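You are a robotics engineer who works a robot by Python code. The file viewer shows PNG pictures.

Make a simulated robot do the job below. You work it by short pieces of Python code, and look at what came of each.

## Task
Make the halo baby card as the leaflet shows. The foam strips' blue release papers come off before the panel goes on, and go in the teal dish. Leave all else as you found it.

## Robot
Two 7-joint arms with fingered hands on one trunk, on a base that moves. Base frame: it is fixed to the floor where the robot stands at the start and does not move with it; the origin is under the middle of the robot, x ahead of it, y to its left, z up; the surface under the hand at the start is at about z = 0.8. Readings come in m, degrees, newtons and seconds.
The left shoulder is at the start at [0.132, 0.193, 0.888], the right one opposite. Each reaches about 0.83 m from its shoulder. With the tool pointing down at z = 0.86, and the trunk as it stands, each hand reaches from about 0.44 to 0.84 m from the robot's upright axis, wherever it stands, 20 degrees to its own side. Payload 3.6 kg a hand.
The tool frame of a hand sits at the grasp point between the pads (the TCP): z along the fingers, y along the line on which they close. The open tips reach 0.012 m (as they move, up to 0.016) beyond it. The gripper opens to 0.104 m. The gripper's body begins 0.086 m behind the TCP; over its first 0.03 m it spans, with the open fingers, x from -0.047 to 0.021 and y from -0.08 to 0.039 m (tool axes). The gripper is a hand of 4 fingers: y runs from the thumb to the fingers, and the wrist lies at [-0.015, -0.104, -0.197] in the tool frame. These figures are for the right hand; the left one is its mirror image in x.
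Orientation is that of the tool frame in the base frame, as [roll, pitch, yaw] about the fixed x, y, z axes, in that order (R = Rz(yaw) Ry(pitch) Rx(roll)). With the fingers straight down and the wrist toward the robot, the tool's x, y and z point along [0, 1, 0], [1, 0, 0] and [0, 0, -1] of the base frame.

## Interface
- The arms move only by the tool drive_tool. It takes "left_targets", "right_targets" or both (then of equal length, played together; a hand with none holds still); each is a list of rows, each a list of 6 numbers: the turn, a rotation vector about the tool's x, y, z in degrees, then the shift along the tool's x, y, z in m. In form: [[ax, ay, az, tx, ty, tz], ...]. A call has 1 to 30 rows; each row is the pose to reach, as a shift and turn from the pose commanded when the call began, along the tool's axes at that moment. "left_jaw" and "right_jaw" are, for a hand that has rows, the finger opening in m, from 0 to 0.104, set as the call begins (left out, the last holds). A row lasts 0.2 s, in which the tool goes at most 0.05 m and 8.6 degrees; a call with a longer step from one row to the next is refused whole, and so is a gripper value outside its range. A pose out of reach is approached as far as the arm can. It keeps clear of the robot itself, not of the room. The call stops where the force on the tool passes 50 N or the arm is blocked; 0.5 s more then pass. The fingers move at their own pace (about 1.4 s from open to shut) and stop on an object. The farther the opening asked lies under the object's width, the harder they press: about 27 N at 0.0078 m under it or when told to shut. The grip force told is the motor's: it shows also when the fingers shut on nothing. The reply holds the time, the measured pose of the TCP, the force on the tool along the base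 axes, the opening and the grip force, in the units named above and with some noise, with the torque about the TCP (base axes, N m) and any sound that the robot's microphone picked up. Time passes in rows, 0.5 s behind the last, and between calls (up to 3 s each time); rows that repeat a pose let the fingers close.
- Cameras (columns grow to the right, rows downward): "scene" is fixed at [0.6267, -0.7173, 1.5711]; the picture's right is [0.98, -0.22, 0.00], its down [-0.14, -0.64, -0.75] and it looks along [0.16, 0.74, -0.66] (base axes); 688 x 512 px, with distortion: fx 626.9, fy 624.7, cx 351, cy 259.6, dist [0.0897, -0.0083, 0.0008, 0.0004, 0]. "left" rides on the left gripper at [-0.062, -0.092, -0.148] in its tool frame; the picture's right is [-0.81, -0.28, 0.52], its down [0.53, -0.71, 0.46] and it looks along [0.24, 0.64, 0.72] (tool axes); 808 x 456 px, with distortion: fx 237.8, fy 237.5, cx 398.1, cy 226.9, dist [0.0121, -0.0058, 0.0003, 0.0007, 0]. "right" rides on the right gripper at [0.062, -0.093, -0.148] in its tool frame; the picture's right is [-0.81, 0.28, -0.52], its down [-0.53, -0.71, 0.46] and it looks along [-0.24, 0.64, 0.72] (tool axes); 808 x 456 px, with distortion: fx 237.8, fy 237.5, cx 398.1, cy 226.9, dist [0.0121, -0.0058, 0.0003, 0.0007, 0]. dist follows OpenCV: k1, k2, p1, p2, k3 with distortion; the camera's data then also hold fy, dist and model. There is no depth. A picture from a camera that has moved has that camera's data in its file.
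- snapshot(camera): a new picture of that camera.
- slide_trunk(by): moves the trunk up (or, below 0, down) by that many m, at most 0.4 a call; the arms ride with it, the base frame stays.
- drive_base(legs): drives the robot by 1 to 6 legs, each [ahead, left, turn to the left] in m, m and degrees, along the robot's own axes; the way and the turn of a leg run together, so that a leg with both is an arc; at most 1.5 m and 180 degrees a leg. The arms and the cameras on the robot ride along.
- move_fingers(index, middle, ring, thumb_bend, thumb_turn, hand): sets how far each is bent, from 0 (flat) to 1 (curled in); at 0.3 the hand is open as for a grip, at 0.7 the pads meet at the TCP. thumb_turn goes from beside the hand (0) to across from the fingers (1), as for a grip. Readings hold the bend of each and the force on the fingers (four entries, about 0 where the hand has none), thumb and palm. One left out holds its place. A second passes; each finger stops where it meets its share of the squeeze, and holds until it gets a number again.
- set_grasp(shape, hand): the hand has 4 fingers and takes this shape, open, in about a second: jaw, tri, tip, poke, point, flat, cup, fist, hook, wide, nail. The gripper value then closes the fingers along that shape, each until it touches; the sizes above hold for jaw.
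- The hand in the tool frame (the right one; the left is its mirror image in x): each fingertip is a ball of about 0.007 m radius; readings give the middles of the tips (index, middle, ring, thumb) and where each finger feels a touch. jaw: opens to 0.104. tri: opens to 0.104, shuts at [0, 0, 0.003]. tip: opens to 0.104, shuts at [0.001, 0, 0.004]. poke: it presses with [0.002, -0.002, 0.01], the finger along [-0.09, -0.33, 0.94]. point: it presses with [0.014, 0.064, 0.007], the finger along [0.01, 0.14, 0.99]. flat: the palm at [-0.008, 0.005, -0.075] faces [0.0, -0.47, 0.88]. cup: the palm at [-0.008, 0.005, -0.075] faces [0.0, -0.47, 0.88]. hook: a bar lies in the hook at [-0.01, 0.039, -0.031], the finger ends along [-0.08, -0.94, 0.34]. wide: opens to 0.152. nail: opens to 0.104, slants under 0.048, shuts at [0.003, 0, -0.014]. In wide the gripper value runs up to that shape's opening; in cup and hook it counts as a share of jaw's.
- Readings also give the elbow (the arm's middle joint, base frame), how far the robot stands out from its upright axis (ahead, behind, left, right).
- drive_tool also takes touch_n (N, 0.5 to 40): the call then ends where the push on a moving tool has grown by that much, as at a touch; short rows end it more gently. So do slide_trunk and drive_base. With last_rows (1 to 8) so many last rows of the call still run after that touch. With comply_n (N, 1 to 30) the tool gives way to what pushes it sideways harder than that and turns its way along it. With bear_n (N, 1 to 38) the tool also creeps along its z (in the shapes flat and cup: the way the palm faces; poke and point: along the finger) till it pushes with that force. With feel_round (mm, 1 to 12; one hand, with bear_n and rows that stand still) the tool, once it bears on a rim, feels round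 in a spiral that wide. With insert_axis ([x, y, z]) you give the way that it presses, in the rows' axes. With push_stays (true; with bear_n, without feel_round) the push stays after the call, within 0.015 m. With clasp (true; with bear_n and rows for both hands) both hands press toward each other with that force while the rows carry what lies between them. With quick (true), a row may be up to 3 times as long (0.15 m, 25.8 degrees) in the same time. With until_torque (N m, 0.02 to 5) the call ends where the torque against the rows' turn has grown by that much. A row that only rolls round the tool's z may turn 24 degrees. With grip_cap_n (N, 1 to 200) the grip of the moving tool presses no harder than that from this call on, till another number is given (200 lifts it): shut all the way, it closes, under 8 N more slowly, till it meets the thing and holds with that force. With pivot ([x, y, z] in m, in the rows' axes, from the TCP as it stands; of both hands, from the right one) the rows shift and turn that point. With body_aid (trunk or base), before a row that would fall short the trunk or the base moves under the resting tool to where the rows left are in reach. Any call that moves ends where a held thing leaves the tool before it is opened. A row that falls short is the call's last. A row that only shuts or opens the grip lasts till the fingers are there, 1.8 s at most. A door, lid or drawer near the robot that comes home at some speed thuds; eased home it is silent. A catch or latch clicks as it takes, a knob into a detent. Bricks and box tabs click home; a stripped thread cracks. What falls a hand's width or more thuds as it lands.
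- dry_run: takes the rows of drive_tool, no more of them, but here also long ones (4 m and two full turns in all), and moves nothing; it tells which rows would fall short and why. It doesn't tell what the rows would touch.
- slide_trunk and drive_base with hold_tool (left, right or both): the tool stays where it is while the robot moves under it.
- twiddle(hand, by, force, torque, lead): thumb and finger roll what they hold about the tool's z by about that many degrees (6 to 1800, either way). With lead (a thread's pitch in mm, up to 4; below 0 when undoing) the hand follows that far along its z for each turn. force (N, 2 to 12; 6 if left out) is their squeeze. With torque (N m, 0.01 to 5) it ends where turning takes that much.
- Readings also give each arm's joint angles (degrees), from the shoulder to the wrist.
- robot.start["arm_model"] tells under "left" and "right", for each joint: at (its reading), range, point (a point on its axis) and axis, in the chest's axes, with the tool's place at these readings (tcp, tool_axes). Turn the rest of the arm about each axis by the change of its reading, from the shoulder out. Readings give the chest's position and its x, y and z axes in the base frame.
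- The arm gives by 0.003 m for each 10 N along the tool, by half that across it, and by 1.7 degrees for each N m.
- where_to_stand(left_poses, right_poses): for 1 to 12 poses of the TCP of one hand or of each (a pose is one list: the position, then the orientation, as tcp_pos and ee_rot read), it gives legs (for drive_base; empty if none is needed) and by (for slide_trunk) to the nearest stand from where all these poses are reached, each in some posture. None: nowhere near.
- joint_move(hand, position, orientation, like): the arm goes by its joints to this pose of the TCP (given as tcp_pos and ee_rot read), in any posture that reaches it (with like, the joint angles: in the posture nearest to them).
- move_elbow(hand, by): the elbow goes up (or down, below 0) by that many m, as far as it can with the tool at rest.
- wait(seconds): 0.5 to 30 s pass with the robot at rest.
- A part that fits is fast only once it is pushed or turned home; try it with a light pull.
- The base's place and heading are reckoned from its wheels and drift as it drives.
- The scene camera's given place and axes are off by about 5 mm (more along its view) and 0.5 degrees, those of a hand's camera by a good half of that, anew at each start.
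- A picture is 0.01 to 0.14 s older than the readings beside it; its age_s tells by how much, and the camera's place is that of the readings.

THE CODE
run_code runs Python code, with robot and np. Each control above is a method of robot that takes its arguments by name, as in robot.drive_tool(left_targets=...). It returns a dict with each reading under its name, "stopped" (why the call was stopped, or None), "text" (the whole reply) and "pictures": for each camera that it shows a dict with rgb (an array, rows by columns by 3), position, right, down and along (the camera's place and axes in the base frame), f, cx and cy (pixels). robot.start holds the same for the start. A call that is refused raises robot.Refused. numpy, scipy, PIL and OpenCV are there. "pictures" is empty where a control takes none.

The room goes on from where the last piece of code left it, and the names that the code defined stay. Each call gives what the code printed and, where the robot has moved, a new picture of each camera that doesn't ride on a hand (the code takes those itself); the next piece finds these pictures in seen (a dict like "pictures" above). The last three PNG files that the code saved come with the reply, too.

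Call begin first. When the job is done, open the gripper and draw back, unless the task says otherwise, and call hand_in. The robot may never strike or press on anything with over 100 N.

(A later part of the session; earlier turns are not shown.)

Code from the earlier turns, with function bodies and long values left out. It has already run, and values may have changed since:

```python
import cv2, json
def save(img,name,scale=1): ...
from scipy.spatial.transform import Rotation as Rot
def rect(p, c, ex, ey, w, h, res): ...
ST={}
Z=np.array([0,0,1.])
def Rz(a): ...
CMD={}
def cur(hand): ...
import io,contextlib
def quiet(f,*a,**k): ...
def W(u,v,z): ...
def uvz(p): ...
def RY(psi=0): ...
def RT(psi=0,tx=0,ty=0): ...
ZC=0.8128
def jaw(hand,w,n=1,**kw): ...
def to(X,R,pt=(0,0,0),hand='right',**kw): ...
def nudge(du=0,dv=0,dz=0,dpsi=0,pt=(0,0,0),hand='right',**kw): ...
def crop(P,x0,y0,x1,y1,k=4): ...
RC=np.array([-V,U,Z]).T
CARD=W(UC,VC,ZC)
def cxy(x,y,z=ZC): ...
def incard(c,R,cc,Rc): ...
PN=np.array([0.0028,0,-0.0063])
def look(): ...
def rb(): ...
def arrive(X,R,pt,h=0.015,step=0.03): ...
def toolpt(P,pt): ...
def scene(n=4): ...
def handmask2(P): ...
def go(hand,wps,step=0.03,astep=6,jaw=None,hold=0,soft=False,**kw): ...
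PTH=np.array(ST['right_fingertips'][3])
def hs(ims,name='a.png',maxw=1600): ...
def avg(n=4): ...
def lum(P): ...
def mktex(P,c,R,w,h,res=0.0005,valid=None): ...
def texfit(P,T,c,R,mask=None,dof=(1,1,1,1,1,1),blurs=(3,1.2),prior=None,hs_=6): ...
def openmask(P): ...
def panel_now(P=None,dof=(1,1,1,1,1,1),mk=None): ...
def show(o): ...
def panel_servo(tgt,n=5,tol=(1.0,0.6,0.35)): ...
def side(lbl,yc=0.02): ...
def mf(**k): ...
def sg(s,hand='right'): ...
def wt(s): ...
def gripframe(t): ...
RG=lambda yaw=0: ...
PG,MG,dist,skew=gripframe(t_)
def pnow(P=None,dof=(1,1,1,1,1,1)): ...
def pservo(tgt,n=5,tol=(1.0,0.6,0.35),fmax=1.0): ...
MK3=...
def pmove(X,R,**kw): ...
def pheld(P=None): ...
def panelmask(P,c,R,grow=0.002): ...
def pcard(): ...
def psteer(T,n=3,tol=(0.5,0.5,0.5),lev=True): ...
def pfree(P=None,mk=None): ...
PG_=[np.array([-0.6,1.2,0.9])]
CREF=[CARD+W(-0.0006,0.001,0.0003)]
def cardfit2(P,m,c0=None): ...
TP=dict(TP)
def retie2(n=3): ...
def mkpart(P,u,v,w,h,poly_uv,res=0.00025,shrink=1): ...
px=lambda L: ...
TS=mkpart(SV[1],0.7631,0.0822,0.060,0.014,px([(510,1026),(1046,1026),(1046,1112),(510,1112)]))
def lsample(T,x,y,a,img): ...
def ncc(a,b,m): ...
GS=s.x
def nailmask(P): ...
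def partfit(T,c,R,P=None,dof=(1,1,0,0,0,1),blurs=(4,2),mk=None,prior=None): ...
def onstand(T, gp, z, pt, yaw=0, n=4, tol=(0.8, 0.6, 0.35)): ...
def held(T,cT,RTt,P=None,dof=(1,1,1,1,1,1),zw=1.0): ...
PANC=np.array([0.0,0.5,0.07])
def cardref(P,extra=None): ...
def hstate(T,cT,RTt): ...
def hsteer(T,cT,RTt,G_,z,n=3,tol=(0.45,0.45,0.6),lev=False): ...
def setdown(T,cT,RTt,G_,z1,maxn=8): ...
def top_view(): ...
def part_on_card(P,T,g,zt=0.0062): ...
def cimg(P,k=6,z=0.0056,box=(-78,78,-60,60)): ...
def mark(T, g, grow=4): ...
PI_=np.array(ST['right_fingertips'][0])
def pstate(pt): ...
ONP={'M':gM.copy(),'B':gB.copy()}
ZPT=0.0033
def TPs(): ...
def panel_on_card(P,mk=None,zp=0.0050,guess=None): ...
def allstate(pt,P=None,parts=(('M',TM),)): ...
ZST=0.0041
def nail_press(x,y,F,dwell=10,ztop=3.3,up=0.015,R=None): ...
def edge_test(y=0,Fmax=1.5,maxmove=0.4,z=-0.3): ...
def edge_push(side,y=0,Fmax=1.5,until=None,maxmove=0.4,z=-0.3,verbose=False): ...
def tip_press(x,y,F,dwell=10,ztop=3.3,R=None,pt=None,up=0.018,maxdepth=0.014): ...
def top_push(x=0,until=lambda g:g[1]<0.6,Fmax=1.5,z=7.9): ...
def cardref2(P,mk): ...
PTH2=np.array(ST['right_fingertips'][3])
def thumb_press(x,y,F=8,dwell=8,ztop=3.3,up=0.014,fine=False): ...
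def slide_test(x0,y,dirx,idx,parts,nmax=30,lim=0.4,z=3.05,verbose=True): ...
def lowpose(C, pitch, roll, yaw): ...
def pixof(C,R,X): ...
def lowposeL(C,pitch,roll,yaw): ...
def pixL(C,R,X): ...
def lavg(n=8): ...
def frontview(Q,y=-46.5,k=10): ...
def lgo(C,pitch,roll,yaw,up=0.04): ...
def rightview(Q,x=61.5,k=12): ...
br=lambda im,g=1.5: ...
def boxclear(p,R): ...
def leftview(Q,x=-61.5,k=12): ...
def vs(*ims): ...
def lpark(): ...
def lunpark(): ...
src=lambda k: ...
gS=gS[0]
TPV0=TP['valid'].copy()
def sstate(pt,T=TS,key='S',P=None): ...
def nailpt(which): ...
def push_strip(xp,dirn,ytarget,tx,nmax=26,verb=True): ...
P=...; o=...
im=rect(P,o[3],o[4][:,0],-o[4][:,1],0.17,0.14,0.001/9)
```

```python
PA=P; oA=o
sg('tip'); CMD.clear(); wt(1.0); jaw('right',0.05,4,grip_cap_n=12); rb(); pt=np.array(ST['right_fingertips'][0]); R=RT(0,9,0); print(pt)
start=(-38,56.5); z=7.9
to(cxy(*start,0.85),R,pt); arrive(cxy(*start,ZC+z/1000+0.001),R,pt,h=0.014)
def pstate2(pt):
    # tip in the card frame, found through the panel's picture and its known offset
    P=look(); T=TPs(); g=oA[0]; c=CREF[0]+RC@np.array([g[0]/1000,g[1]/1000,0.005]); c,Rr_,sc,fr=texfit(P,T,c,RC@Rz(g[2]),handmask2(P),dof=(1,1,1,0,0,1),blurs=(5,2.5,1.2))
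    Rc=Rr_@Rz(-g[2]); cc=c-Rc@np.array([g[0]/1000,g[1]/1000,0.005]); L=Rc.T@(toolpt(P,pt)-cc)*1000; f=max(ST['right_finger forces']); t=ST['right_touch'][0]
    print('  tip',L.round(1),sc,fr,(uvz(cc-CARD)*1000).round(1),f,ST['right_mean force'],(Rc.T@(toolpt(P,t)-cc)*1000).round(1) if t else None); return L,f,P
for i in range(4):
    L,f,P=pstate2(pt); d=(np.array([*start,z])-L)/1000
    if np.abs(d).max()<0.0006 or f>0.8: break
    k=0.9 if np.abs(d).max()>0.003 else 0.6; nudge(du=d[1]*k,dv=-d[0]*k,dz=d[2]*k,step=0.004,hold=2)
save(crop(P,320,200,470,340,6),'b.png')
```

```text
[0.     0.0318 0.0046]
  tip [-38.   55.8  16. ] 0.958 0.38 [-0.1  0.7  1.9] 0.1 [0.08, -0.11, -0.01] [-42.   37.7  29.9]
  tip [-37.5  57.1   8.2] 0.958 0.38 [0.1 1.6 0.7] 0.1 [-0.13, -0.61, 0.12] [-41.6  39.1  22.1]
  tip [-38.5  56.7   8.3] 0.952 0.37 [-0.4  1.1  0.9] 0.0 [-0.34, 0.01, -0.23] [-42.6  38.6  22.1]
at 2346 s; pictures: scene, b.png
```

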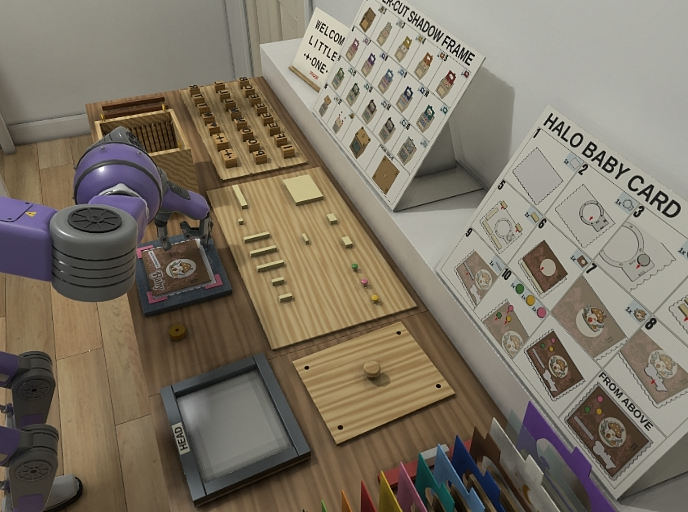

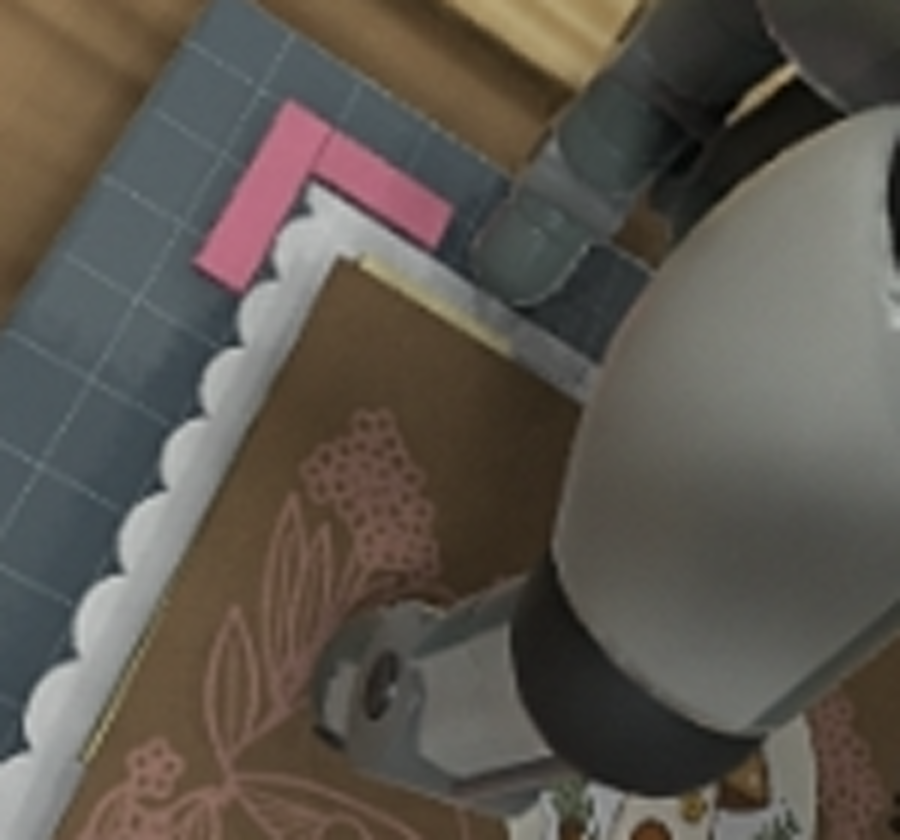

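```python
for i in range(16):
    nudge(du=-0.0004,dz=float(np.clip(z-L[2],-0.5,0.5))*0.0003,hold=3); L,f,P=pstate2(pt)
    if f>1.5 or L[1]<52.2: break
im1=crop(P,340,200,430,290,8)
nudge(du=0.003); nudge(dz=0.025,step=0.007)
P=top_view(); o=panel_on_card(P,handmask2(P)); print(o[:3])
f_=lambda P,o:rect(P,o[3]+o[4]@np.array([-42,46,4.3])/1000,o[4][:,0],-o[4][:,1],0.06,0.024,0.001/14)
hs([np.vstack([f_(PA,oA),f_(P,o)]),im1])
```

```text
tip [-37.5  56.4   8.3] 0.953 0.37 [-1.1  0.9  0.6] 0.1 [0.16, -0.19, -0.1] [-41.5  38.3  22.2]
  tip [-37.9  55.4   8.2] 0.949 0.37 [-0.8  1.   0.8] 0.1 [-0.03, 0.09, 0.15] [-41.9  37.3  22.1]
  tip [-37.8  55.5   8.2] 0.948 0.37 [-0.9  1.   0.8] 0.1 [0.28, 0.31, -0.14] [-41.9  37.4  22.1]
  tip [-37.3  54.1   7.3] 0.936 0.36 [0.4 1.7 0.3] 0.1 [-0.03, 0.03, 0.2] [-41.4  36.   21.2]
  tip [-37.4  54.1   7.2] 0.938 0.36 [0.4 1.7 0.4] 0.1 [0.07, 0.15, -0.2] [-41.4  36.1  21.1]
  tip [-37.3  54.1   7.3] 0.937 0.36 [0.3 1.8 0.3] 0.1 [0.1, 0.09, -0.2] [-41.4  36.1  21.2]
  tip [-37.3  54.1   7.2] 0.939 0.36 [0.4 1.8 0.4] 0.2 [-0.03, 0.07, -0.37] [-41.4  36.1  21.1]
  tip [-37.8  53.2   8.4] 0.934 0.36 [-0.5  0.8 -0.3] 0.1 [0.27, 0.18, -0.2] [-41.9  35.1  22.3]
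  tip [-37.8  53.2   8.4] 0.934 0.36 [-0.4  0.8 -0.3] 0.1 [-0.17, 0.22, -0.23] [-41.9  35.1  22.3]
  tip [-38.2  52.3   7.3] 0.934 0.35 [-0.5  1.4  0.3] 0.2 [-0.02, 0.1, -0.01] [-42.2  34.2  21.2]
  tip [-38.2  52.2   8.5] 0.934 0.35 [1.3 0.7 0.4] 0.1 [-0.07, 0.02, 0.08] [-42.3  34.2  22.3]
  tip [-37.8  51.    7.6] 0.931 0.34 [0.5 0.6 0.3] 0.4 [0.33, 0.05, 0.37] [-38.2  48.4   3.7]
(array([ 1.54, -4.7 ,  0.71]), 0.986, 225)
at 2361 s; pictures: scene, a.png
```

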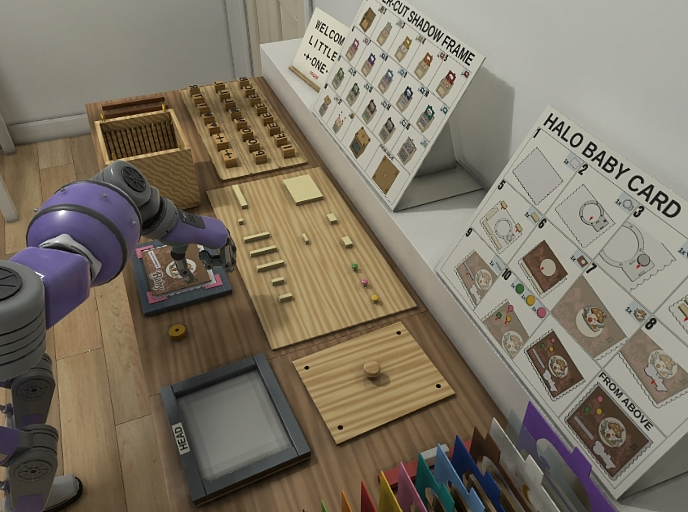

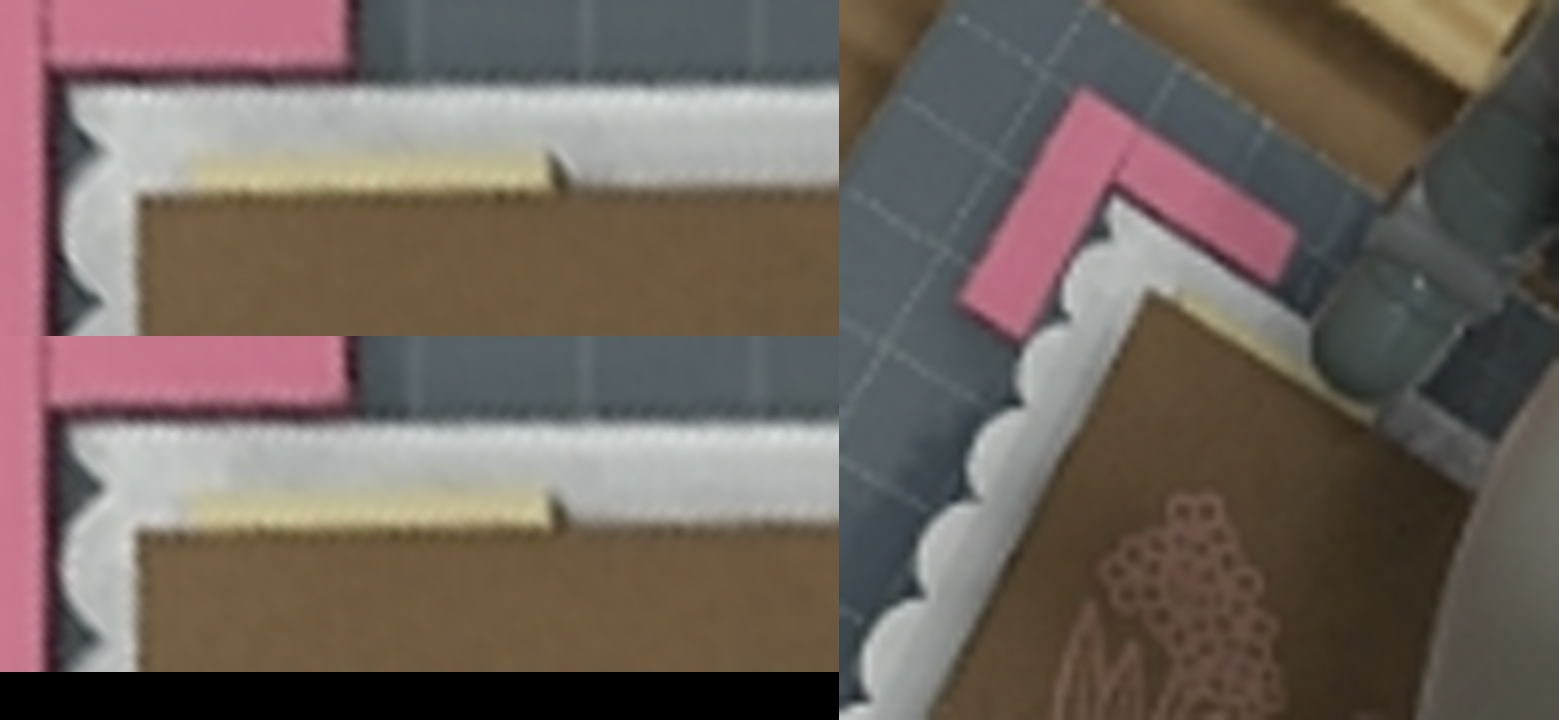

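```python
start=(-38,54.0); z=7.4
to(cxy(*start,0.85),R,pt); arrive(cxy(start[0],start[1]+1,ZC+z/1000+0.001),R,pt,h=0.014)
for i in range(4):
    L,f,P=pstate2(pt); d=(np.array([*start,z])-L)/1000
    if np.abs(d).max()<0.0006 or f>0.8: break
    k=0.9 if np.abs(d).max()>0.003 else 0.6; nudge(du=d[1]*k,dv=-d[0]*k,dz=d[2]*k,step=0.004,hold=2)
for i in range(18):
    nudge(du=-0.0004,dz=float(np.clip(z-L[2],-0.5,0.5))*0.0003,hold=3); L,f,P=pstate2(pt)
    if f>2.0 or L[1]<49.0: break
nudge(du=0.003); nudge(dz=0.025,step=0.007)
P=top_view(); o=panel_on_card(P,handmask2(P)); print(o[:3])
hs([np.vstack([f_(PA,oA),f_(P,o)])])
```

```text
tip [-37.7  55.7  15.8] 0.956 0.38 [-1.   1.9  0.3] 0.1 [0.25, -0.25, 0.14] [-38.2  53.1  11.9]
  tip [-36.7  53.9   7.9] 0.938 0.36 [-1.1  0.8  0.3] 0.1 [0.41, 0.07, 0.1] [-37.2  51.2   4. ]
  tip [-37.6  54.3   7.9] 0.942 0.36 [0.4 0.6 0.7] 0.1 [0.15, 0.35, 0.13] [-38.1  51.6   4. ]
  tip [-38.   53.3   7.8] 0.937 0.36 [0.1 0.7 0.9] 0.1 [0.23, -0.2, -0.08] [-38.5  50.6   3.9]
  tip [-37.2  52.8   7.1] 0.934 0.36 [-0.6  1.5  0.6] 0.1 [-0.05, 0.15, -0.06] [-37.7  50.1   3.1]
  tip [-37.4  52.1   6.8] 0.931 0.35 [0.  0.5 0.2] 0.2 [0.0, -0.06, 0.02] [-37.9  49.4   2.8]
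  tip [-37.5  52.    7.8] 0.931 0.35 [-0.5  1.   0.9] 0.1 [0.08, -0.02, 0.16] [-38.   49.3   3.9]
  tip [-37.4  52.    6.9] 0.928 0.35 [-0.6  0.2  0.8] 0.2 [0.09, 0.03, 0.26] [-37.9  49.4   3. ]
  tip [-37.5  52.    6.9] 0.93 0.35 [-0.6  0.1  0.8] 0.2 [0.32, 0.1, -0.05] [-38.   49.4   3. ]
  tip [-37.3  51.    7.9] 0.933 0.35 [-0.2  1.   0.5] 0.1 [0.41, 0.15, 0.15] [-37.8  48.4   3.9]
  tip [-37.4  51.1   7.9] 0.933 0.35 [-0.2  1.   0.5] 0.1 [-0.08, -0.1, 0.17] [-37.9  48.4   4. ]
  tip [-37.7  50.3   7.1] 0.932 0.34 [-0.1  1.1  0.6] 1.0 [0.92, 0.03, 1.13] [-37.9  47.3   3.4]
  tip [-36.8  50.1   7.4] 0.933 0.34 [-0.3  0.6  0.5] 1.1 [1.0, 0.15, 0.63] [-37.9  47.5   3.1]
  tip [-37.4  49.4   7.8] 0.933 0.34 [-0.5  0.9  0.8] 1.3 [0.85, 0.3, 0.78] [-37.4  47.8   3. ]
  tip [-37.5  48.9   7.5] 0.929 0.33 [-0.1  0.5  1.5] 2.5 [1.24, -0.54, 2.11] [-37.2  47.5   2.6]
(array([ 1.51, -4.7 ,  0.72]), 0.987, 222)
at 2380 s; pictures: scene, a.png
```

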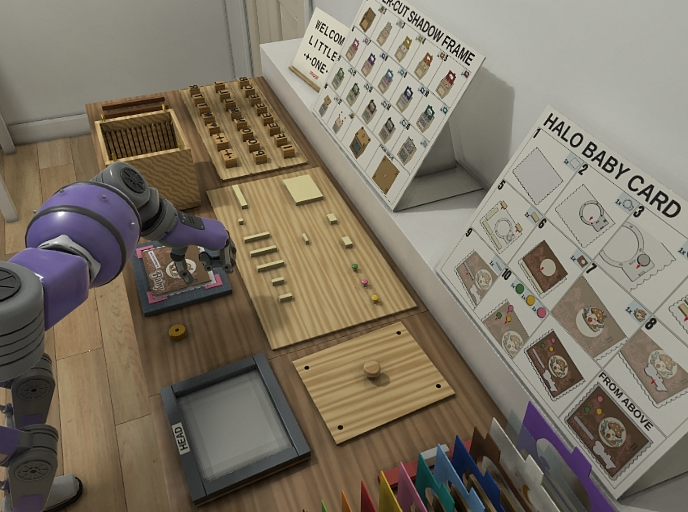

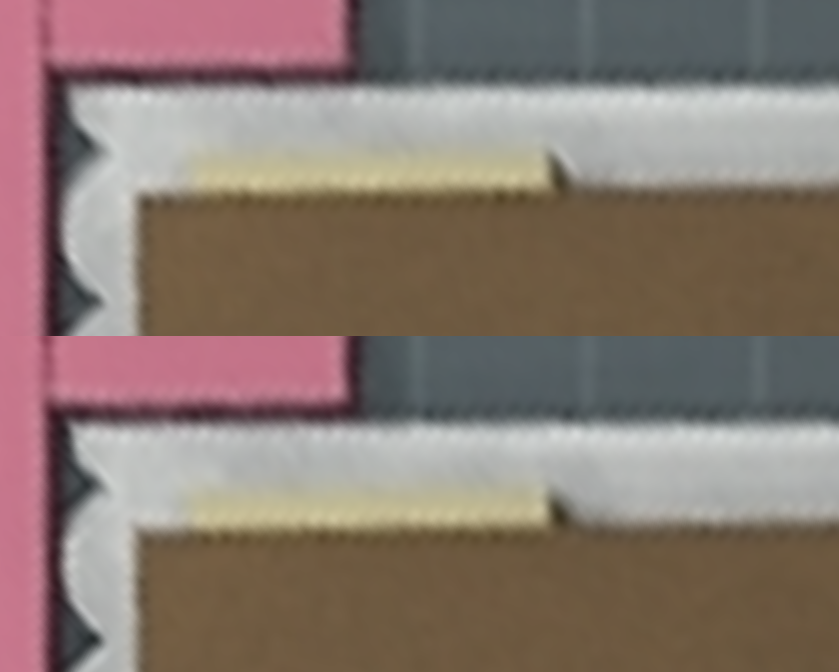

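```python
def bottom_push(x=0,until=lambda g:g[1]>-0.3,Fmax=1.5,z=8.0,verb=False,nmax=36):
    rb(); pt=np.array(ST['right_fingertips'][3]); R=RT(0,-9,0)
    def st():
        b=io.StringIO()
        with contextlib.redirect_stdout(b): o=pstate(pt)
        if verb: print(b.getvalue().strip())
        return o
    start=(x,PG_[0][1]-58.5)
    to(cxy(*start,0.838),R,pt); arrive(cxy(*start,ZC+z/1000+0.001),R,pt,h=0.012)
    for i in range(4):
        L,g,f=st(); d=(np.array([*start,z])-L)/1000
        if np.abs(d).max()<0.0006 or f>0.8: break
        k=0.9 if np.abs(d).max()>0.003 else 0.6; nudge(du=d[1]*k,dv=-d[0]*k,dz=d[2]*k,step=0.004,hold=2)
    g0=g.copy()
    for i in range(nmax):
        nudge(du=0.0004,dz=float(np.clip(z-L[2],-0.5,0.5))*0.0004,hold=3); L,g,f=st()
        if until(g) or f>Fmax or L[1]>-54.5: break
    print('bottom push: tip',L.round(1),'panel',g,'moved',(g-g0).round(2),'force',f,ST['right_mean force'])
    nudge(du=-0.002); nudge(dz=0.02,step=0.007)
bottom_push(-6,until=lambda g:g[1]>-1.6,verb=True)
P=top_view(); o=panel_on_card(P,handmask2(P)); print(o[:3])
```

```text
tip [ -5.3 -62.7  15. ] panel [ 1.37 -4.8   0.87] 0.967 136 card [-1.1  0.1 -0.5] 0.1 [0.34, 0.23, -0.11]
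tip [ -5.5 -62.9   9.3] panel [ 1.45 -4.85  0.89] 0.957 119 card [-0.4  0.5  0.3] 0.1 [-0.11, -0.08, -0.33]
tip [ -6.6 -62.3   9.1] panel [ 1.36 -4.77  0.87] 0.958 125 card [-1.1  1.1  0.1] 0.1 [-0.13, -0.02, 0.13]
tip [ -7.1 -63.1   7.6] panel [ 1.39 -4.81  0.91] 0.955 125 card [-1.6  0.8 -0.1] 0.7 [-0.1, 0.07, 0.17]
tip [ -5.7 -62.7   7.9] panel [ 1.4  -4.87  0.88] 0.96 125 card [-0.8 -0.4  0.6] 0.3 [-0.22, 0.02, 0.23]
tip [ -5.4 -61.6   7.5] panel [ 1.34 -4.97  0.83] 0.96 124 card [-0.7  0.9  0.2] 0.1 [0.13, 0.34, 0.13]
tip [ -5.4 -61.5   7.4] panel [ 1.31 -4.97  0.8 ] 0.962 128 card [-0.8  0.9  0.3] 0.1 [-0.05, 0.08, 0.11]
tip [ -5.4 -61.6   7.4] panel [ 1.31 -4.98  0.81] 0.961 125 card [-0.7  0.9  0.3] 0.2 [-0.12, -0.26, 0.02]
tip [ -6.1 -60.3   7.6] panel [ 1.32 -4.78  0.83] 0.96 126 card [-0.8  0.2  1.1] 0.1 [0.0, 0.14, 0.01]
tip [ -6.  -60.4   7.6] panel [ 1.33 -4.8   0.86] 0.959 131 card [-0.7  0.3  1. ] 0.1 [-0.27, -0.13, 0.0]
tip [ -5.5 -59.3   8.6] panel [ 1.41 -4.53  0.84] 0.966 132 card [-0.5  0.5  0.3] 0.1 [0.18, -0.14, -0.01]
tip [ -5.5 -59.5   7.8] panel [ 1.53 -4.26  0.74] 0.962 135 card [-1.4  1.4  0.1] 0.3 [0.07, 0.42, 0.46]
tip [ -5.5 -59.5   7.8] panel [ 1.5  -4.26  0.74] 0.963 140 card [-1.4  1.4  0.2] 0.2 [-0.08, -0.15, 0.43]
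tip [ -5.5 -59.5   9. ] panel [ 1.52 -4.23  0.77] 0.964 137 card [-1.1  0.5 -0.3] 0.1 [-0.19, -0.22, -0.16]
tip [ -5.1 -58.5   8.6] panel [ 1.53 -3.94  0.73] 0.966 145 card [-1.6  0.4  0.6] 0.1 [-0.09, -0.14, 0.39]
tip [ -5.1 -58.6   7.6] panel [ 1.6  -3.74  0.65] 0.962 142 card [-0.9  1.4  1.2] 0.2 [-0.02, 0.07, 0.37]
tip [ -5.1 -58.5   7.6] panel [ 1.6  -3.71  0.63] 0.962 139 card [-0.9  1.4  1.2] 0.2 [-0.13, -0.05, -0.13]
tip [ -5.  -58.6   7.6] panel [ 1.59 -3.7   0.64] 0.96 140 card [-0.9  1.4  1.2] 0.2 [-0.04, 0.02, 0.46]
tip [ -6.  -58.2   7.5] panel [ 1.54 -3.19  0.26] 0.963 151 card [-0.8 -0.   0.1] 0.1 [-0.27, -0.17, -0.18]
tip [ -5.6 -57.5   8. ] panel [ 1.85 -2.09  0.35] 0.966 121 card [ 0.1  0.7 -0.1] 0.1 [-0.26, -0.15, -0.02]
tip [ -5.1 -56.6   9.1] panel [ 1.86 -1.91  0.37] 0.97 116 card [-0.4  1.  -0.3] 0.1 [0.75, 0.03, -0.1]
tip [ -5.7 -55.3   9. ] panel [ 1.94 -0.64 -0.14] 0.968 123 card [-0.2  0.   0.1] 0.1 [0.01, 0.09, 0.08]
bottom push: tip [ -5.7 -55.3   9. ] panel [ 1.94 -0.64 -0.14] moved [ 0.55  4.17 -1.05] force 0.1 [0.01, 0.09, 0.08]
(array([ 2.06, -0.59, -0.17]), 0.985, 304)
at 2404 s; pictures: scene
```

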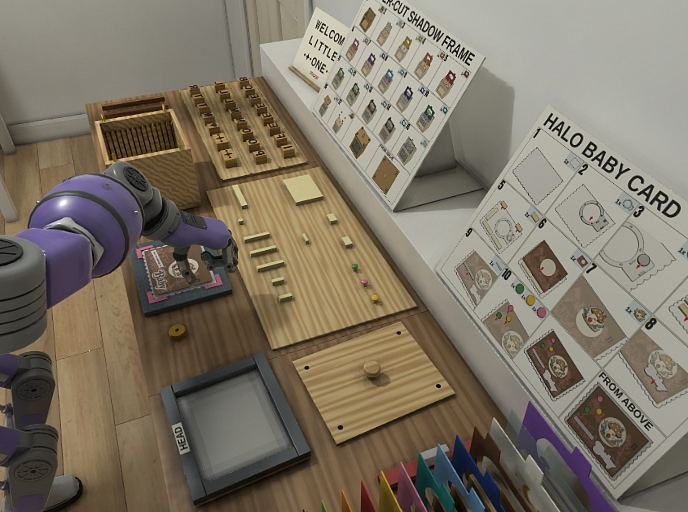

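```python
bottom_push(3,until=lambda g:g[1]>-0.25)
P=top_view(); o=panel_on_card(P,handmask2(P)); print(o[:3])
sg('nail'); CMD.clear(); wt(1); jaw('right',0.001,9,grip_cap_n=4); rb()
edge_push(1,0,until=lambda g:g[0]<0.7)
P=top_view(); o=panel_on_card(P); print(o[:3])
```

```text
bottom push: tip [  2.8 -54.8   8.1] panel [ 2.05  0.33 -0.1 ] moved [0.05 1.18 0.13] force 0.1 [-0.28, -0.19, -0.11]
(array([ 2.14,  0.55, -0.05]), 0.986, 296)
edge 1 tip [70.8  0.2 -0.6] panel [0.64 0.3  0.25] moved [-1.42 -0.06  0.23] force -0.43 0.1
(array([0.64, 0.49, 0.19]), 0.986, 301)
at 2444 s; pictures: scene
```

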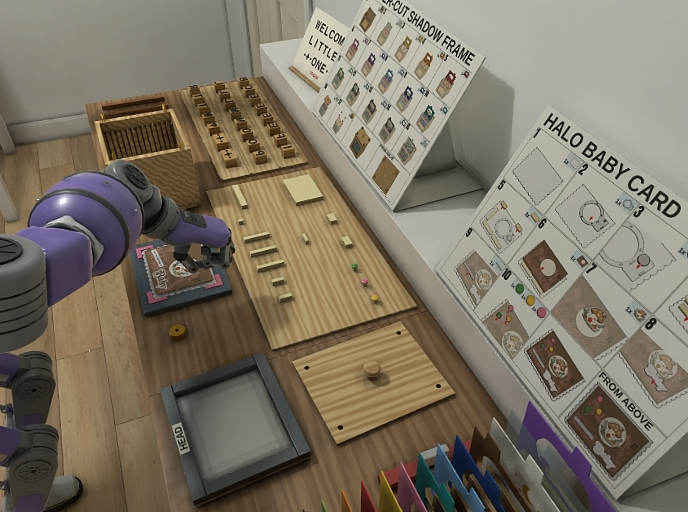

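```python
sg('fist'); CMD.clear(); wt(1.5); r=quiet(go,'right',cur('right'),hold=0,grip_cap_n=200); rb(); print(ST['right_fingertips'],ST['right_bend'],ST['right_finger forces'])
PF=np.array([-0.006,0.005,-0.012]); RF=RY(0)
to(cxy(0,0,0.84),RF,PF); rb(); to(cxy(0,0,0.826),RF,PF,step=0.006)
P=look(); save(crop(P,280,160,520,400,4),'a.png')
p,R=cur('right'); r=quiet(go,'right',(p-Z*0.016,R),step=0.001,touch_n=1.5); CMD.clear(); P=rb(); print(r['stopped'],uvz(toolpt(P,PF)),ST['right_force'],ST['right_finger forces'],ST['right_touch'])
save(crop(P,280,160,520,400,4),'b.png')
```

```text
[[0.0058, -0.0057, -0.0578], [-0.0096, -0.007, -0.0567], [-0.0252, -0.0088, -0.0631], [0.0202, 0.0187, -0.0205]] [1.0, 1.0, 1.0, 0.86, 0.84] [0.0, 0.0, 0.1, 0.0, 0.0, 0.0]
!! stopped: stopped in row 11 (right hand): the force on the tool changed by as much as was asked; the commanded pose now lies on the row's line, as far along as the tool got err 0.0074 0.4
stopped in row 11 (right hand): the force on the tool changed by as much as was asked; the commanded pose now lies on the row's line, as far along as the tool got [0.5219 0.0931 0.8176] [0.0, 0.2, 0.5] [0.0, 0.0, 0.1, 0.0, 0.2, 0.1] [None, None, None, [0.0035, -0.0365, 0.0115]]
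at 2453 s; pictures: scene, a.png, b.png
```

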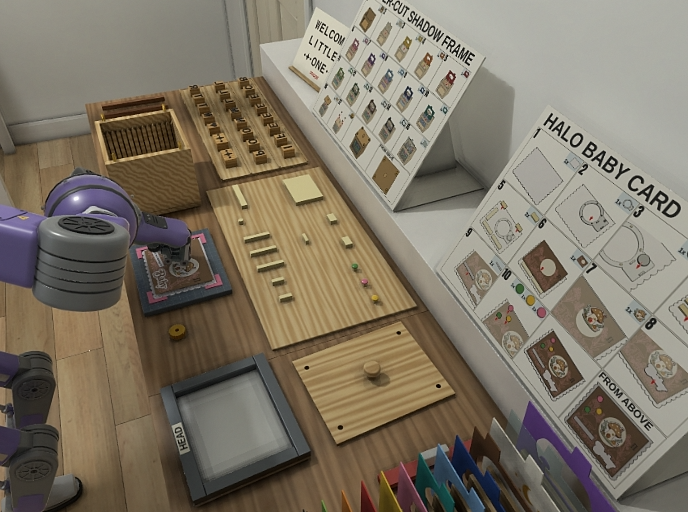

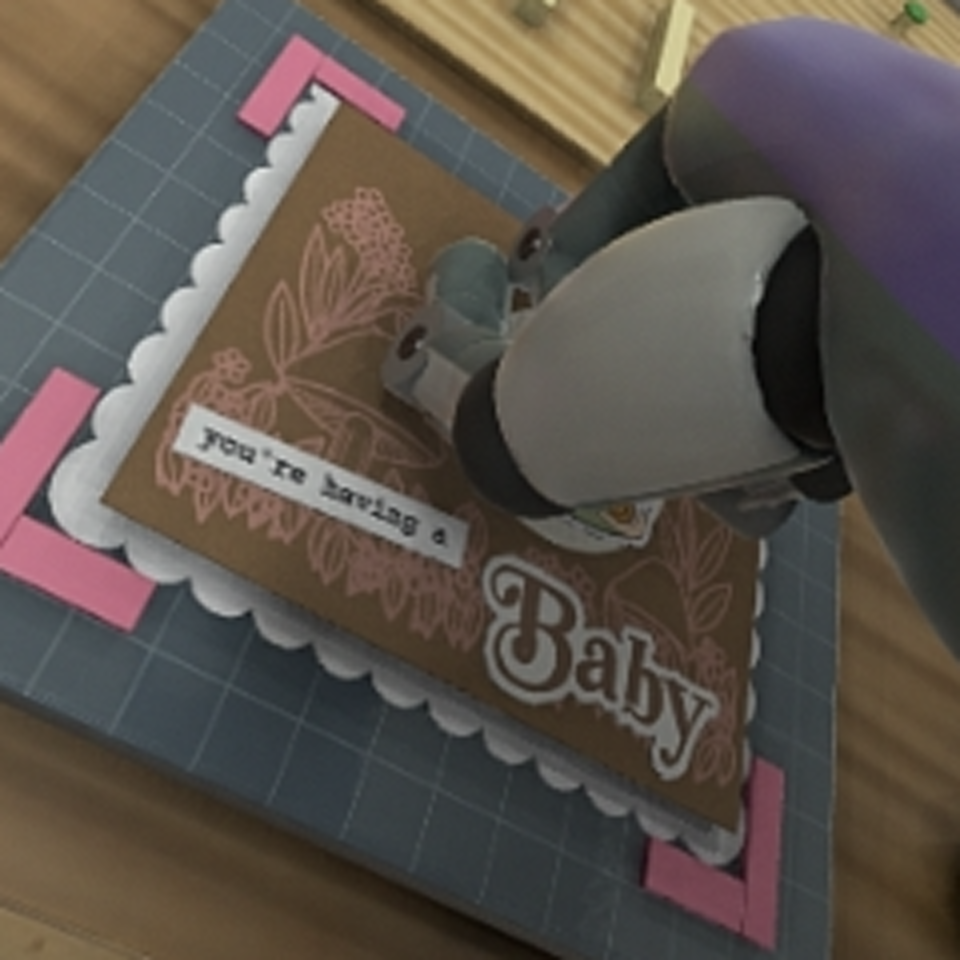

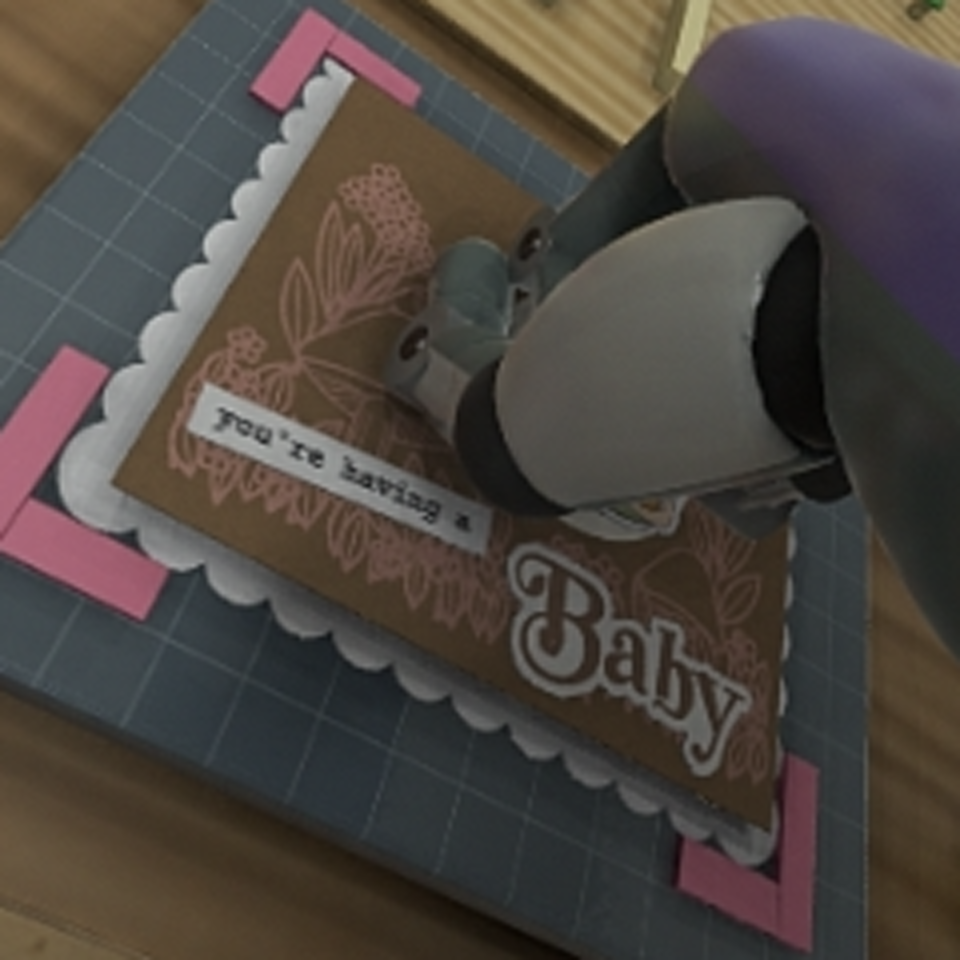

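```python
nudge(dz=0.035,step=0.008); mf(thumb_turn=0.25,thumb_bend=0.25); wt(1.5); CMD.clear(); rb(); print(ST['right_fingertips'],ST['right_bend'])
PF=np.array([-0.010,0.027,-0.020])
to(cxy(0,0,0.84),RF,PF); rb(); to(cxy(0,0,0.830),RF,PF,step=0.006)
p,R=cur('right'); r=quiet(go,'right',(p-Z*0.022,R),step=0.001,touch_n=1.5); CMD.clear(); P=rb(); print(uvz(toolpt(P,PF)),ST['right_force'],ST['right_finger forces'],ST['right_touch'])
save(crop(P,280,160,520,400,4),'b.png'); Q=scene(4); save(crop(Q,110,190,260,340,6),'a.png')
```

```text
[[0.0058, -0.0057, -0.0578], [-0.0096, -0.007, -0.0567], [-0.0252, -0.0088, -0.0631], [0.0962, -0.048, -0.049]] [1.0, 1.0, 1.0, 0.34, 0.26]
!! stopped: stopped in row 18 (right hand): the force on the tool changed by as much as was asked; the commanded pose now lies on the row's line, as far along as the tool got err 0.0071 0.3
[0.5216 0.0921 0.8147] [0.7, -0.4, 0.8] [0.1, 0.8, 0.0, 0.0, 0.0, 0.0] [None, [-0.0072, 0.0166, -0.0267], None, None]
at 2462 s; pictures: scene, b.png, a.png
```

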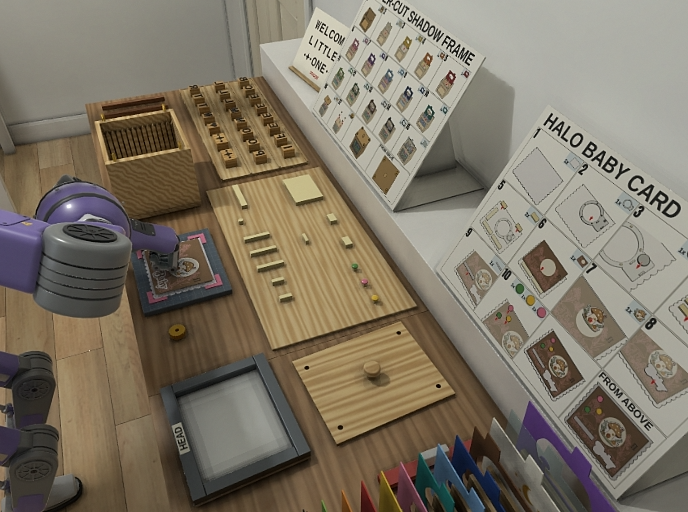

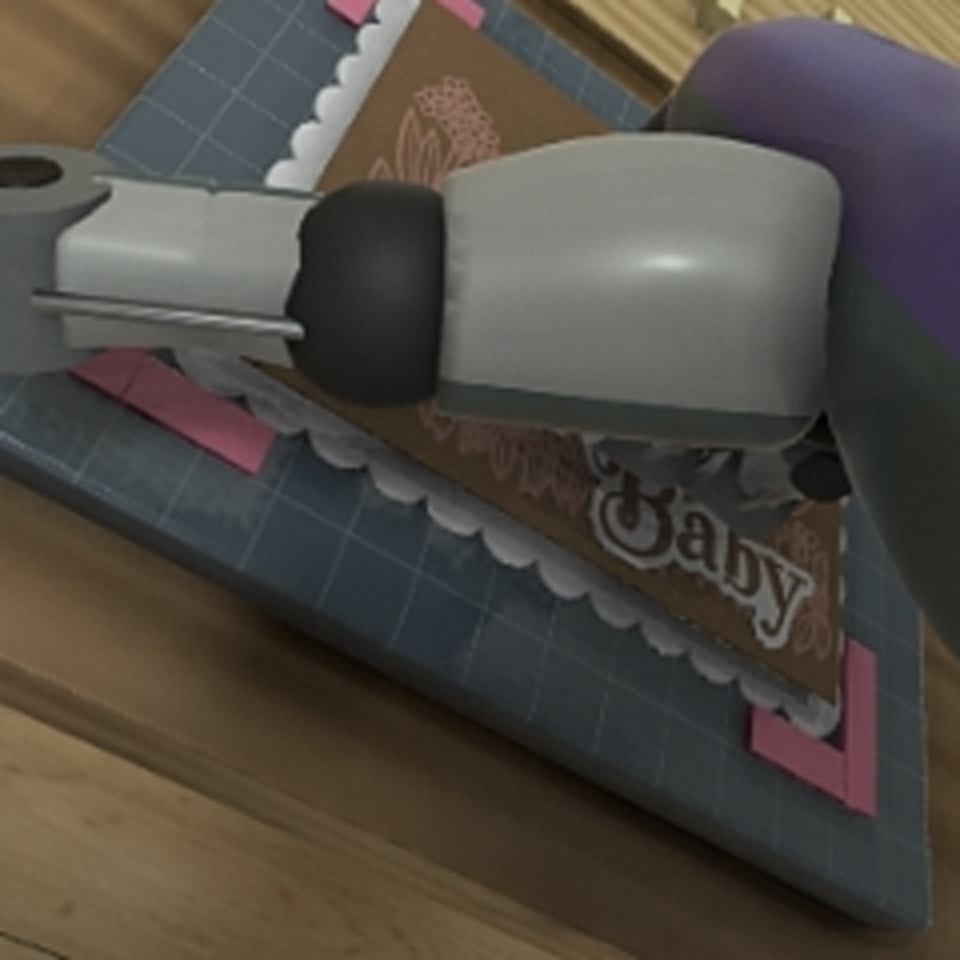

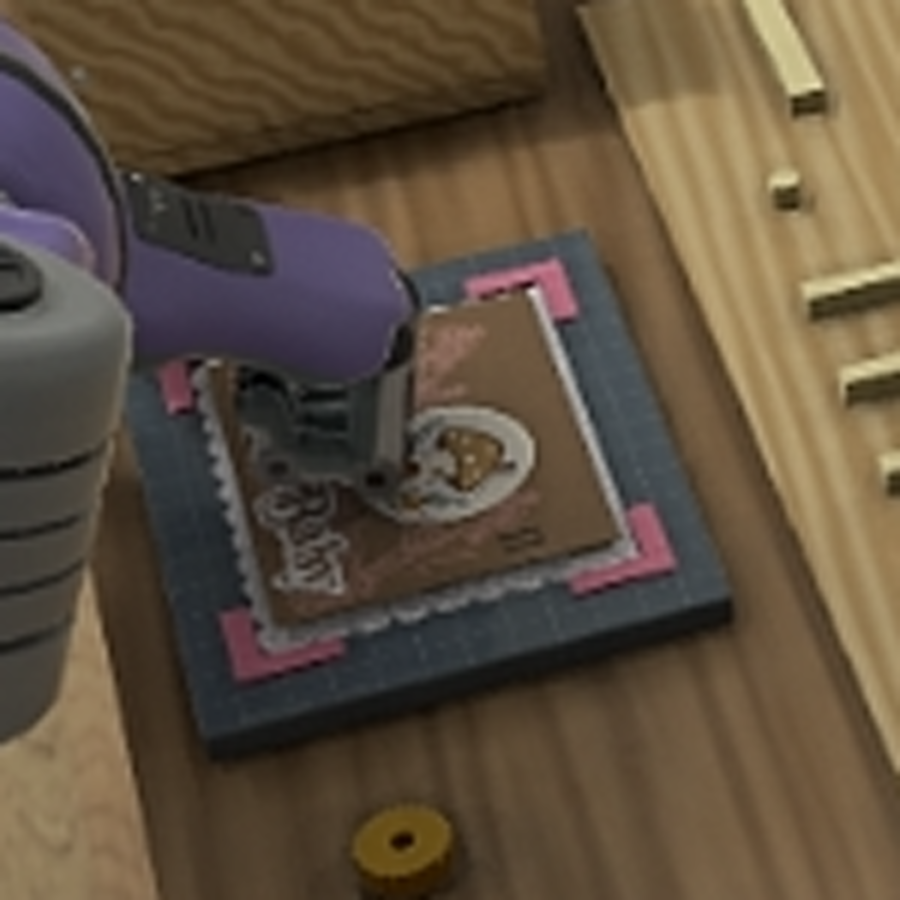

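```python
nudge(dz=0.004,step=0.002); nudge(du=-0.008,dv=0.003,hold=2)
p,R=cur('right'); r=quiet(go,'right',(p-Z*0.008,R),step=0.001,touch_n=1.5); CMD.clear(); rb()
p,R=cur('right'); r=quiet(go,'right',(p,R),hold=28,bear_n=32); print(r['stopped'],ST['right_mean force'],ST['right_force'],ST['right_finger forces'],ST.get('sound'),r['text'][:300])
P=look(); print([(RC.T@(toolpt(P,t)-CARD)*1000).round(1) for t in ST['right_touch'] if t])
CMD.clear(); rb(); nudge(dz=0.006,step=0.002); nudge(dz=0.035,step=0.008)
sg('nail'); CMD.clear(); wt(1.5); jaw('right',0.001,9,grip_cap_n=4); rb()
P=top_view(); o=panel_on_card(P); print(o[:3])
```

```text
!! stopped: stopped in row 7 (right hand): the force on the tool changed by as much as was asked; the commanded pose now lies on the row's line, as far along as the tool got err 0.0043 0.2
None [-0.43, -1.46, 29.68] [-0.2, -1.6, 31.3] [0.0, 31.3, 0.1, 0.0, 0.0, 0.1] None clock: 2471.8
left_tcp_pos: [0.4443, 0.6962, 1.1778]
left_ee_rot: [179.8, 0.0, 99.5]
left_force: [-0.4, -0.5, -1.2]
left_mean force: [-0.01, 0.02, 0.0]
left_torque: [-0.03, -0.01, 0.01]
left_grip_width: 0.0045
left_grip_force: 0.1
left_shape: nail
left_bend: [0.75, 0.93, 0.95, 0.5, 1.0]
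left_finger 
[array([ -4.3, -14. ,   4.5])]
Traceback (most recent call last):
  File "code24", line 15, in nudge
    return to(X,Rz(dpsi)@R,pt,hand,**kw)
  File "code24", line 12, in to
    return quiet(go,hand,(np.array(X)-R@np.array(pt),R),**kw)
  File "code11", line 11, in quiet
    with contextlib.redirect_stdout(b): r=f(*a,**k)
                                          ~^^^^^^^^
  File "code75", line 13, in go
    if not soft and 'bear_n' not in kw and 'touch_n' not in kw and (np.linalg.norm(pm-tgt[0])>0.009 or (r['stopped'] and 'left the tool' not in r['stopped'])): raise Short('%s err %.4f'%(r['stopped'],np.linalg.norm(pm-tgt[0])))
                                                                                                                                                                ^^^^^^^^^^^^^^^^^^^^^^^^^^^^^^^^^^^^^^^^^^^^^^^^^^^^^^^^^^^^^^^^^^^
Short: None err 0.0149
at 2474 s; pictures: scene
```

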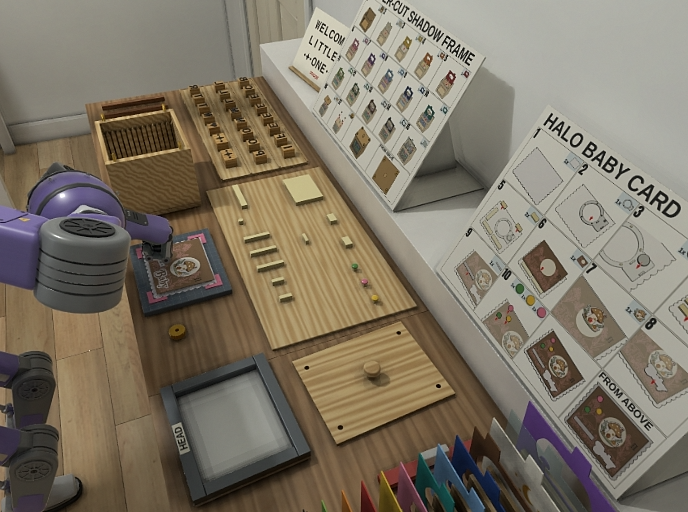

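```python
CMD.clear(); P=rb(); print(uvz(toolpt(P,PF)),ST['right_force'],ST['right_finger forces'],ST['right_ee_rot'])
nudge(dz=0.02,step=0.008,soft=True); CMD.clear(); P=rb(); print(uvz(toolpt(P,PF)),ST['right_force'],ST['right_joint angles'])
```

```text
[0.5142 0.0949 0.8371] [-0.2, -0.1, -0.2] [0.0, 0.0, 0.1, 0.1, 0.0, 0.0] [-179.8     0.     99.86]
[0.5147 0.0944 0.8573] [0.1, -0.1, -0.3] [111.8, 38.8, -107.4, 136.6, -147.1, 87.8, -75.1]
at 2475 s; pictures: scene
```

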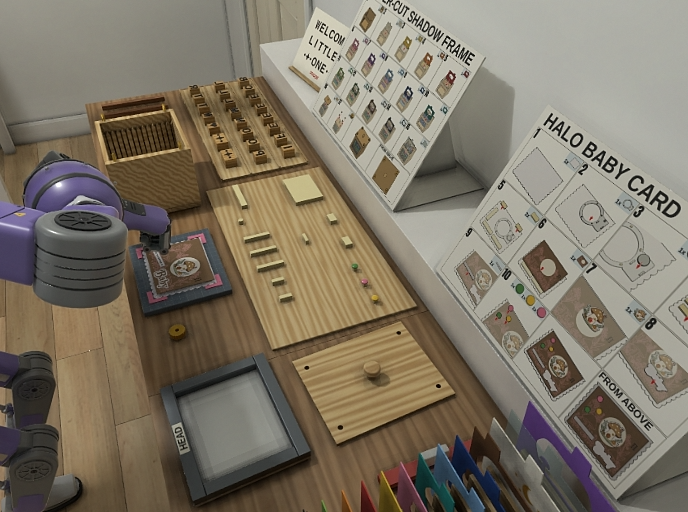

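```python
to(W(0.565,0.02,0.875),RY(0)); sg('nail'); CMD.clear(); wt(2); jaw('right',0.001,9,grip_cap_n=4); rb()
P=top_view(); o=panel_on_card(P); print(o[:3])
edge_push(1 if o[0][0]>0 else -1,0,maxmove=0.35)
P=top_view(); o=panel_on_card(P); print(o[:3])
```

```text
(array([0.95, 1.73, 0.19]), 0.987, 229)
edge 1 tip [70.9 -0.8 -0. ] panel [0.03 1.75 0.48] moved [-0.88  0.08  0.19] force -0.25 0.1
(array([0.11, 1.73, 0.37]), 0.987, 227)
at 2498 s; pictures: scene
```

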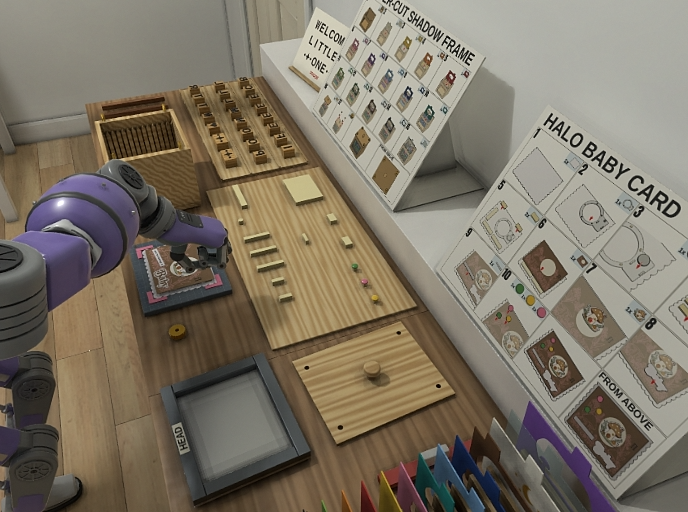

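```python
P=top_view(); cp,Rp,s=cardref(P); PAN=[cp+Rp@np.array([PANC[0]/1000,PANC[1]/1000,ZPT]),Rp@Rz(PANC[2])]; print(uvz(PAN[0]),s)
to(W(0.58,0.05,0.885),RY(0))
sg('nail'); CMD.clear(); wt(3); jaw('right',0.0712,8,grip_cap_n=200); mf(index=0.95,middle=0.24,ring=0.262); wt(4); print(ST['right_fingertips'])
CMD.clear(); r=quiet(go,'right',cur('right'),hold=0,grip_cap_n=2.5); mf(middle=0.19,ring=0.21); wt(0.5); print(ST['right_fingertips']); CMD.clear(); rb()
print(PG,np.degrees(Rot.from_matrix(RY(0).T@RG()).as_rotvec()))
to(cxy(0,-2,0.85),RG(0.3),PG); rb(); o=pservo((0,3.5,-14),n=3)
im=o[2]['rgb'].copy(); im[MK3>0]=im[MK3>0]//2+np.array([60,0,0],np.uint8); save(cv2.resize(im[130:400,230:500],None,fx=4,fy=4,interpolation=cv2.INTER_CUBIC),'a.png')
```

```text
[0.5249 0.0941 0.8165] 0.988
[[0.0046, -0.0123, -0.0492], [-0.0111, 0.0693, 0.0021], [-0.028, 0.0648, -0.0006], [0.0005, -0.0442, 0.0032]]
[[0.0046, -0.0123, -0.0492], [-0.011, 0.0757, 0.0001], [-0.0286, 0.0722, -0.0044], [0.0005, -0.0442, 0.0032]]
[-0.0096  0.0118  0.0013] [-0.192  10.2033 -9.881 ]
panel [0.5256 0.0934 0.816 ] [-0.   0.1  0.3] | in grip [ -0.8   5.6 -34.5] [-0.1  0.3  0.1] 0.977 0.36 ff [0.1, 0.0, 0.0, 0.1, 0.0, 0.0]
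panel [0.5247 0.0933 0.8167] [-0.1  0.1  0.3] | in grip [  0.    2.2 -12.8] [ 0.3  0.1 -0.5] 0.978 0.34 ff [0.1, 0.0, 0.0, 0.0, 0.1, 0.0]
panel [0.5259 0.0939 0.8166] [-0.   0.   0.3] | in grip [  0.3   3.5 -13.3] [0.3 0.1 0. ] 0.977 0.33 ff [0.0, 0.0, 0.0, 0.0, 0.0, 0.0]
panel [0.5258 0.0939 0.8166] [-0.   0.   0.3] | in grip [  0.4   3.6 -13.1] [0.4 0.  0. ] 0.978 0.33 ff [0.0, 0.1, 0.1, 0.0, 0.1, 0.0]
at 2518 s; pictures: scene, a.png
```

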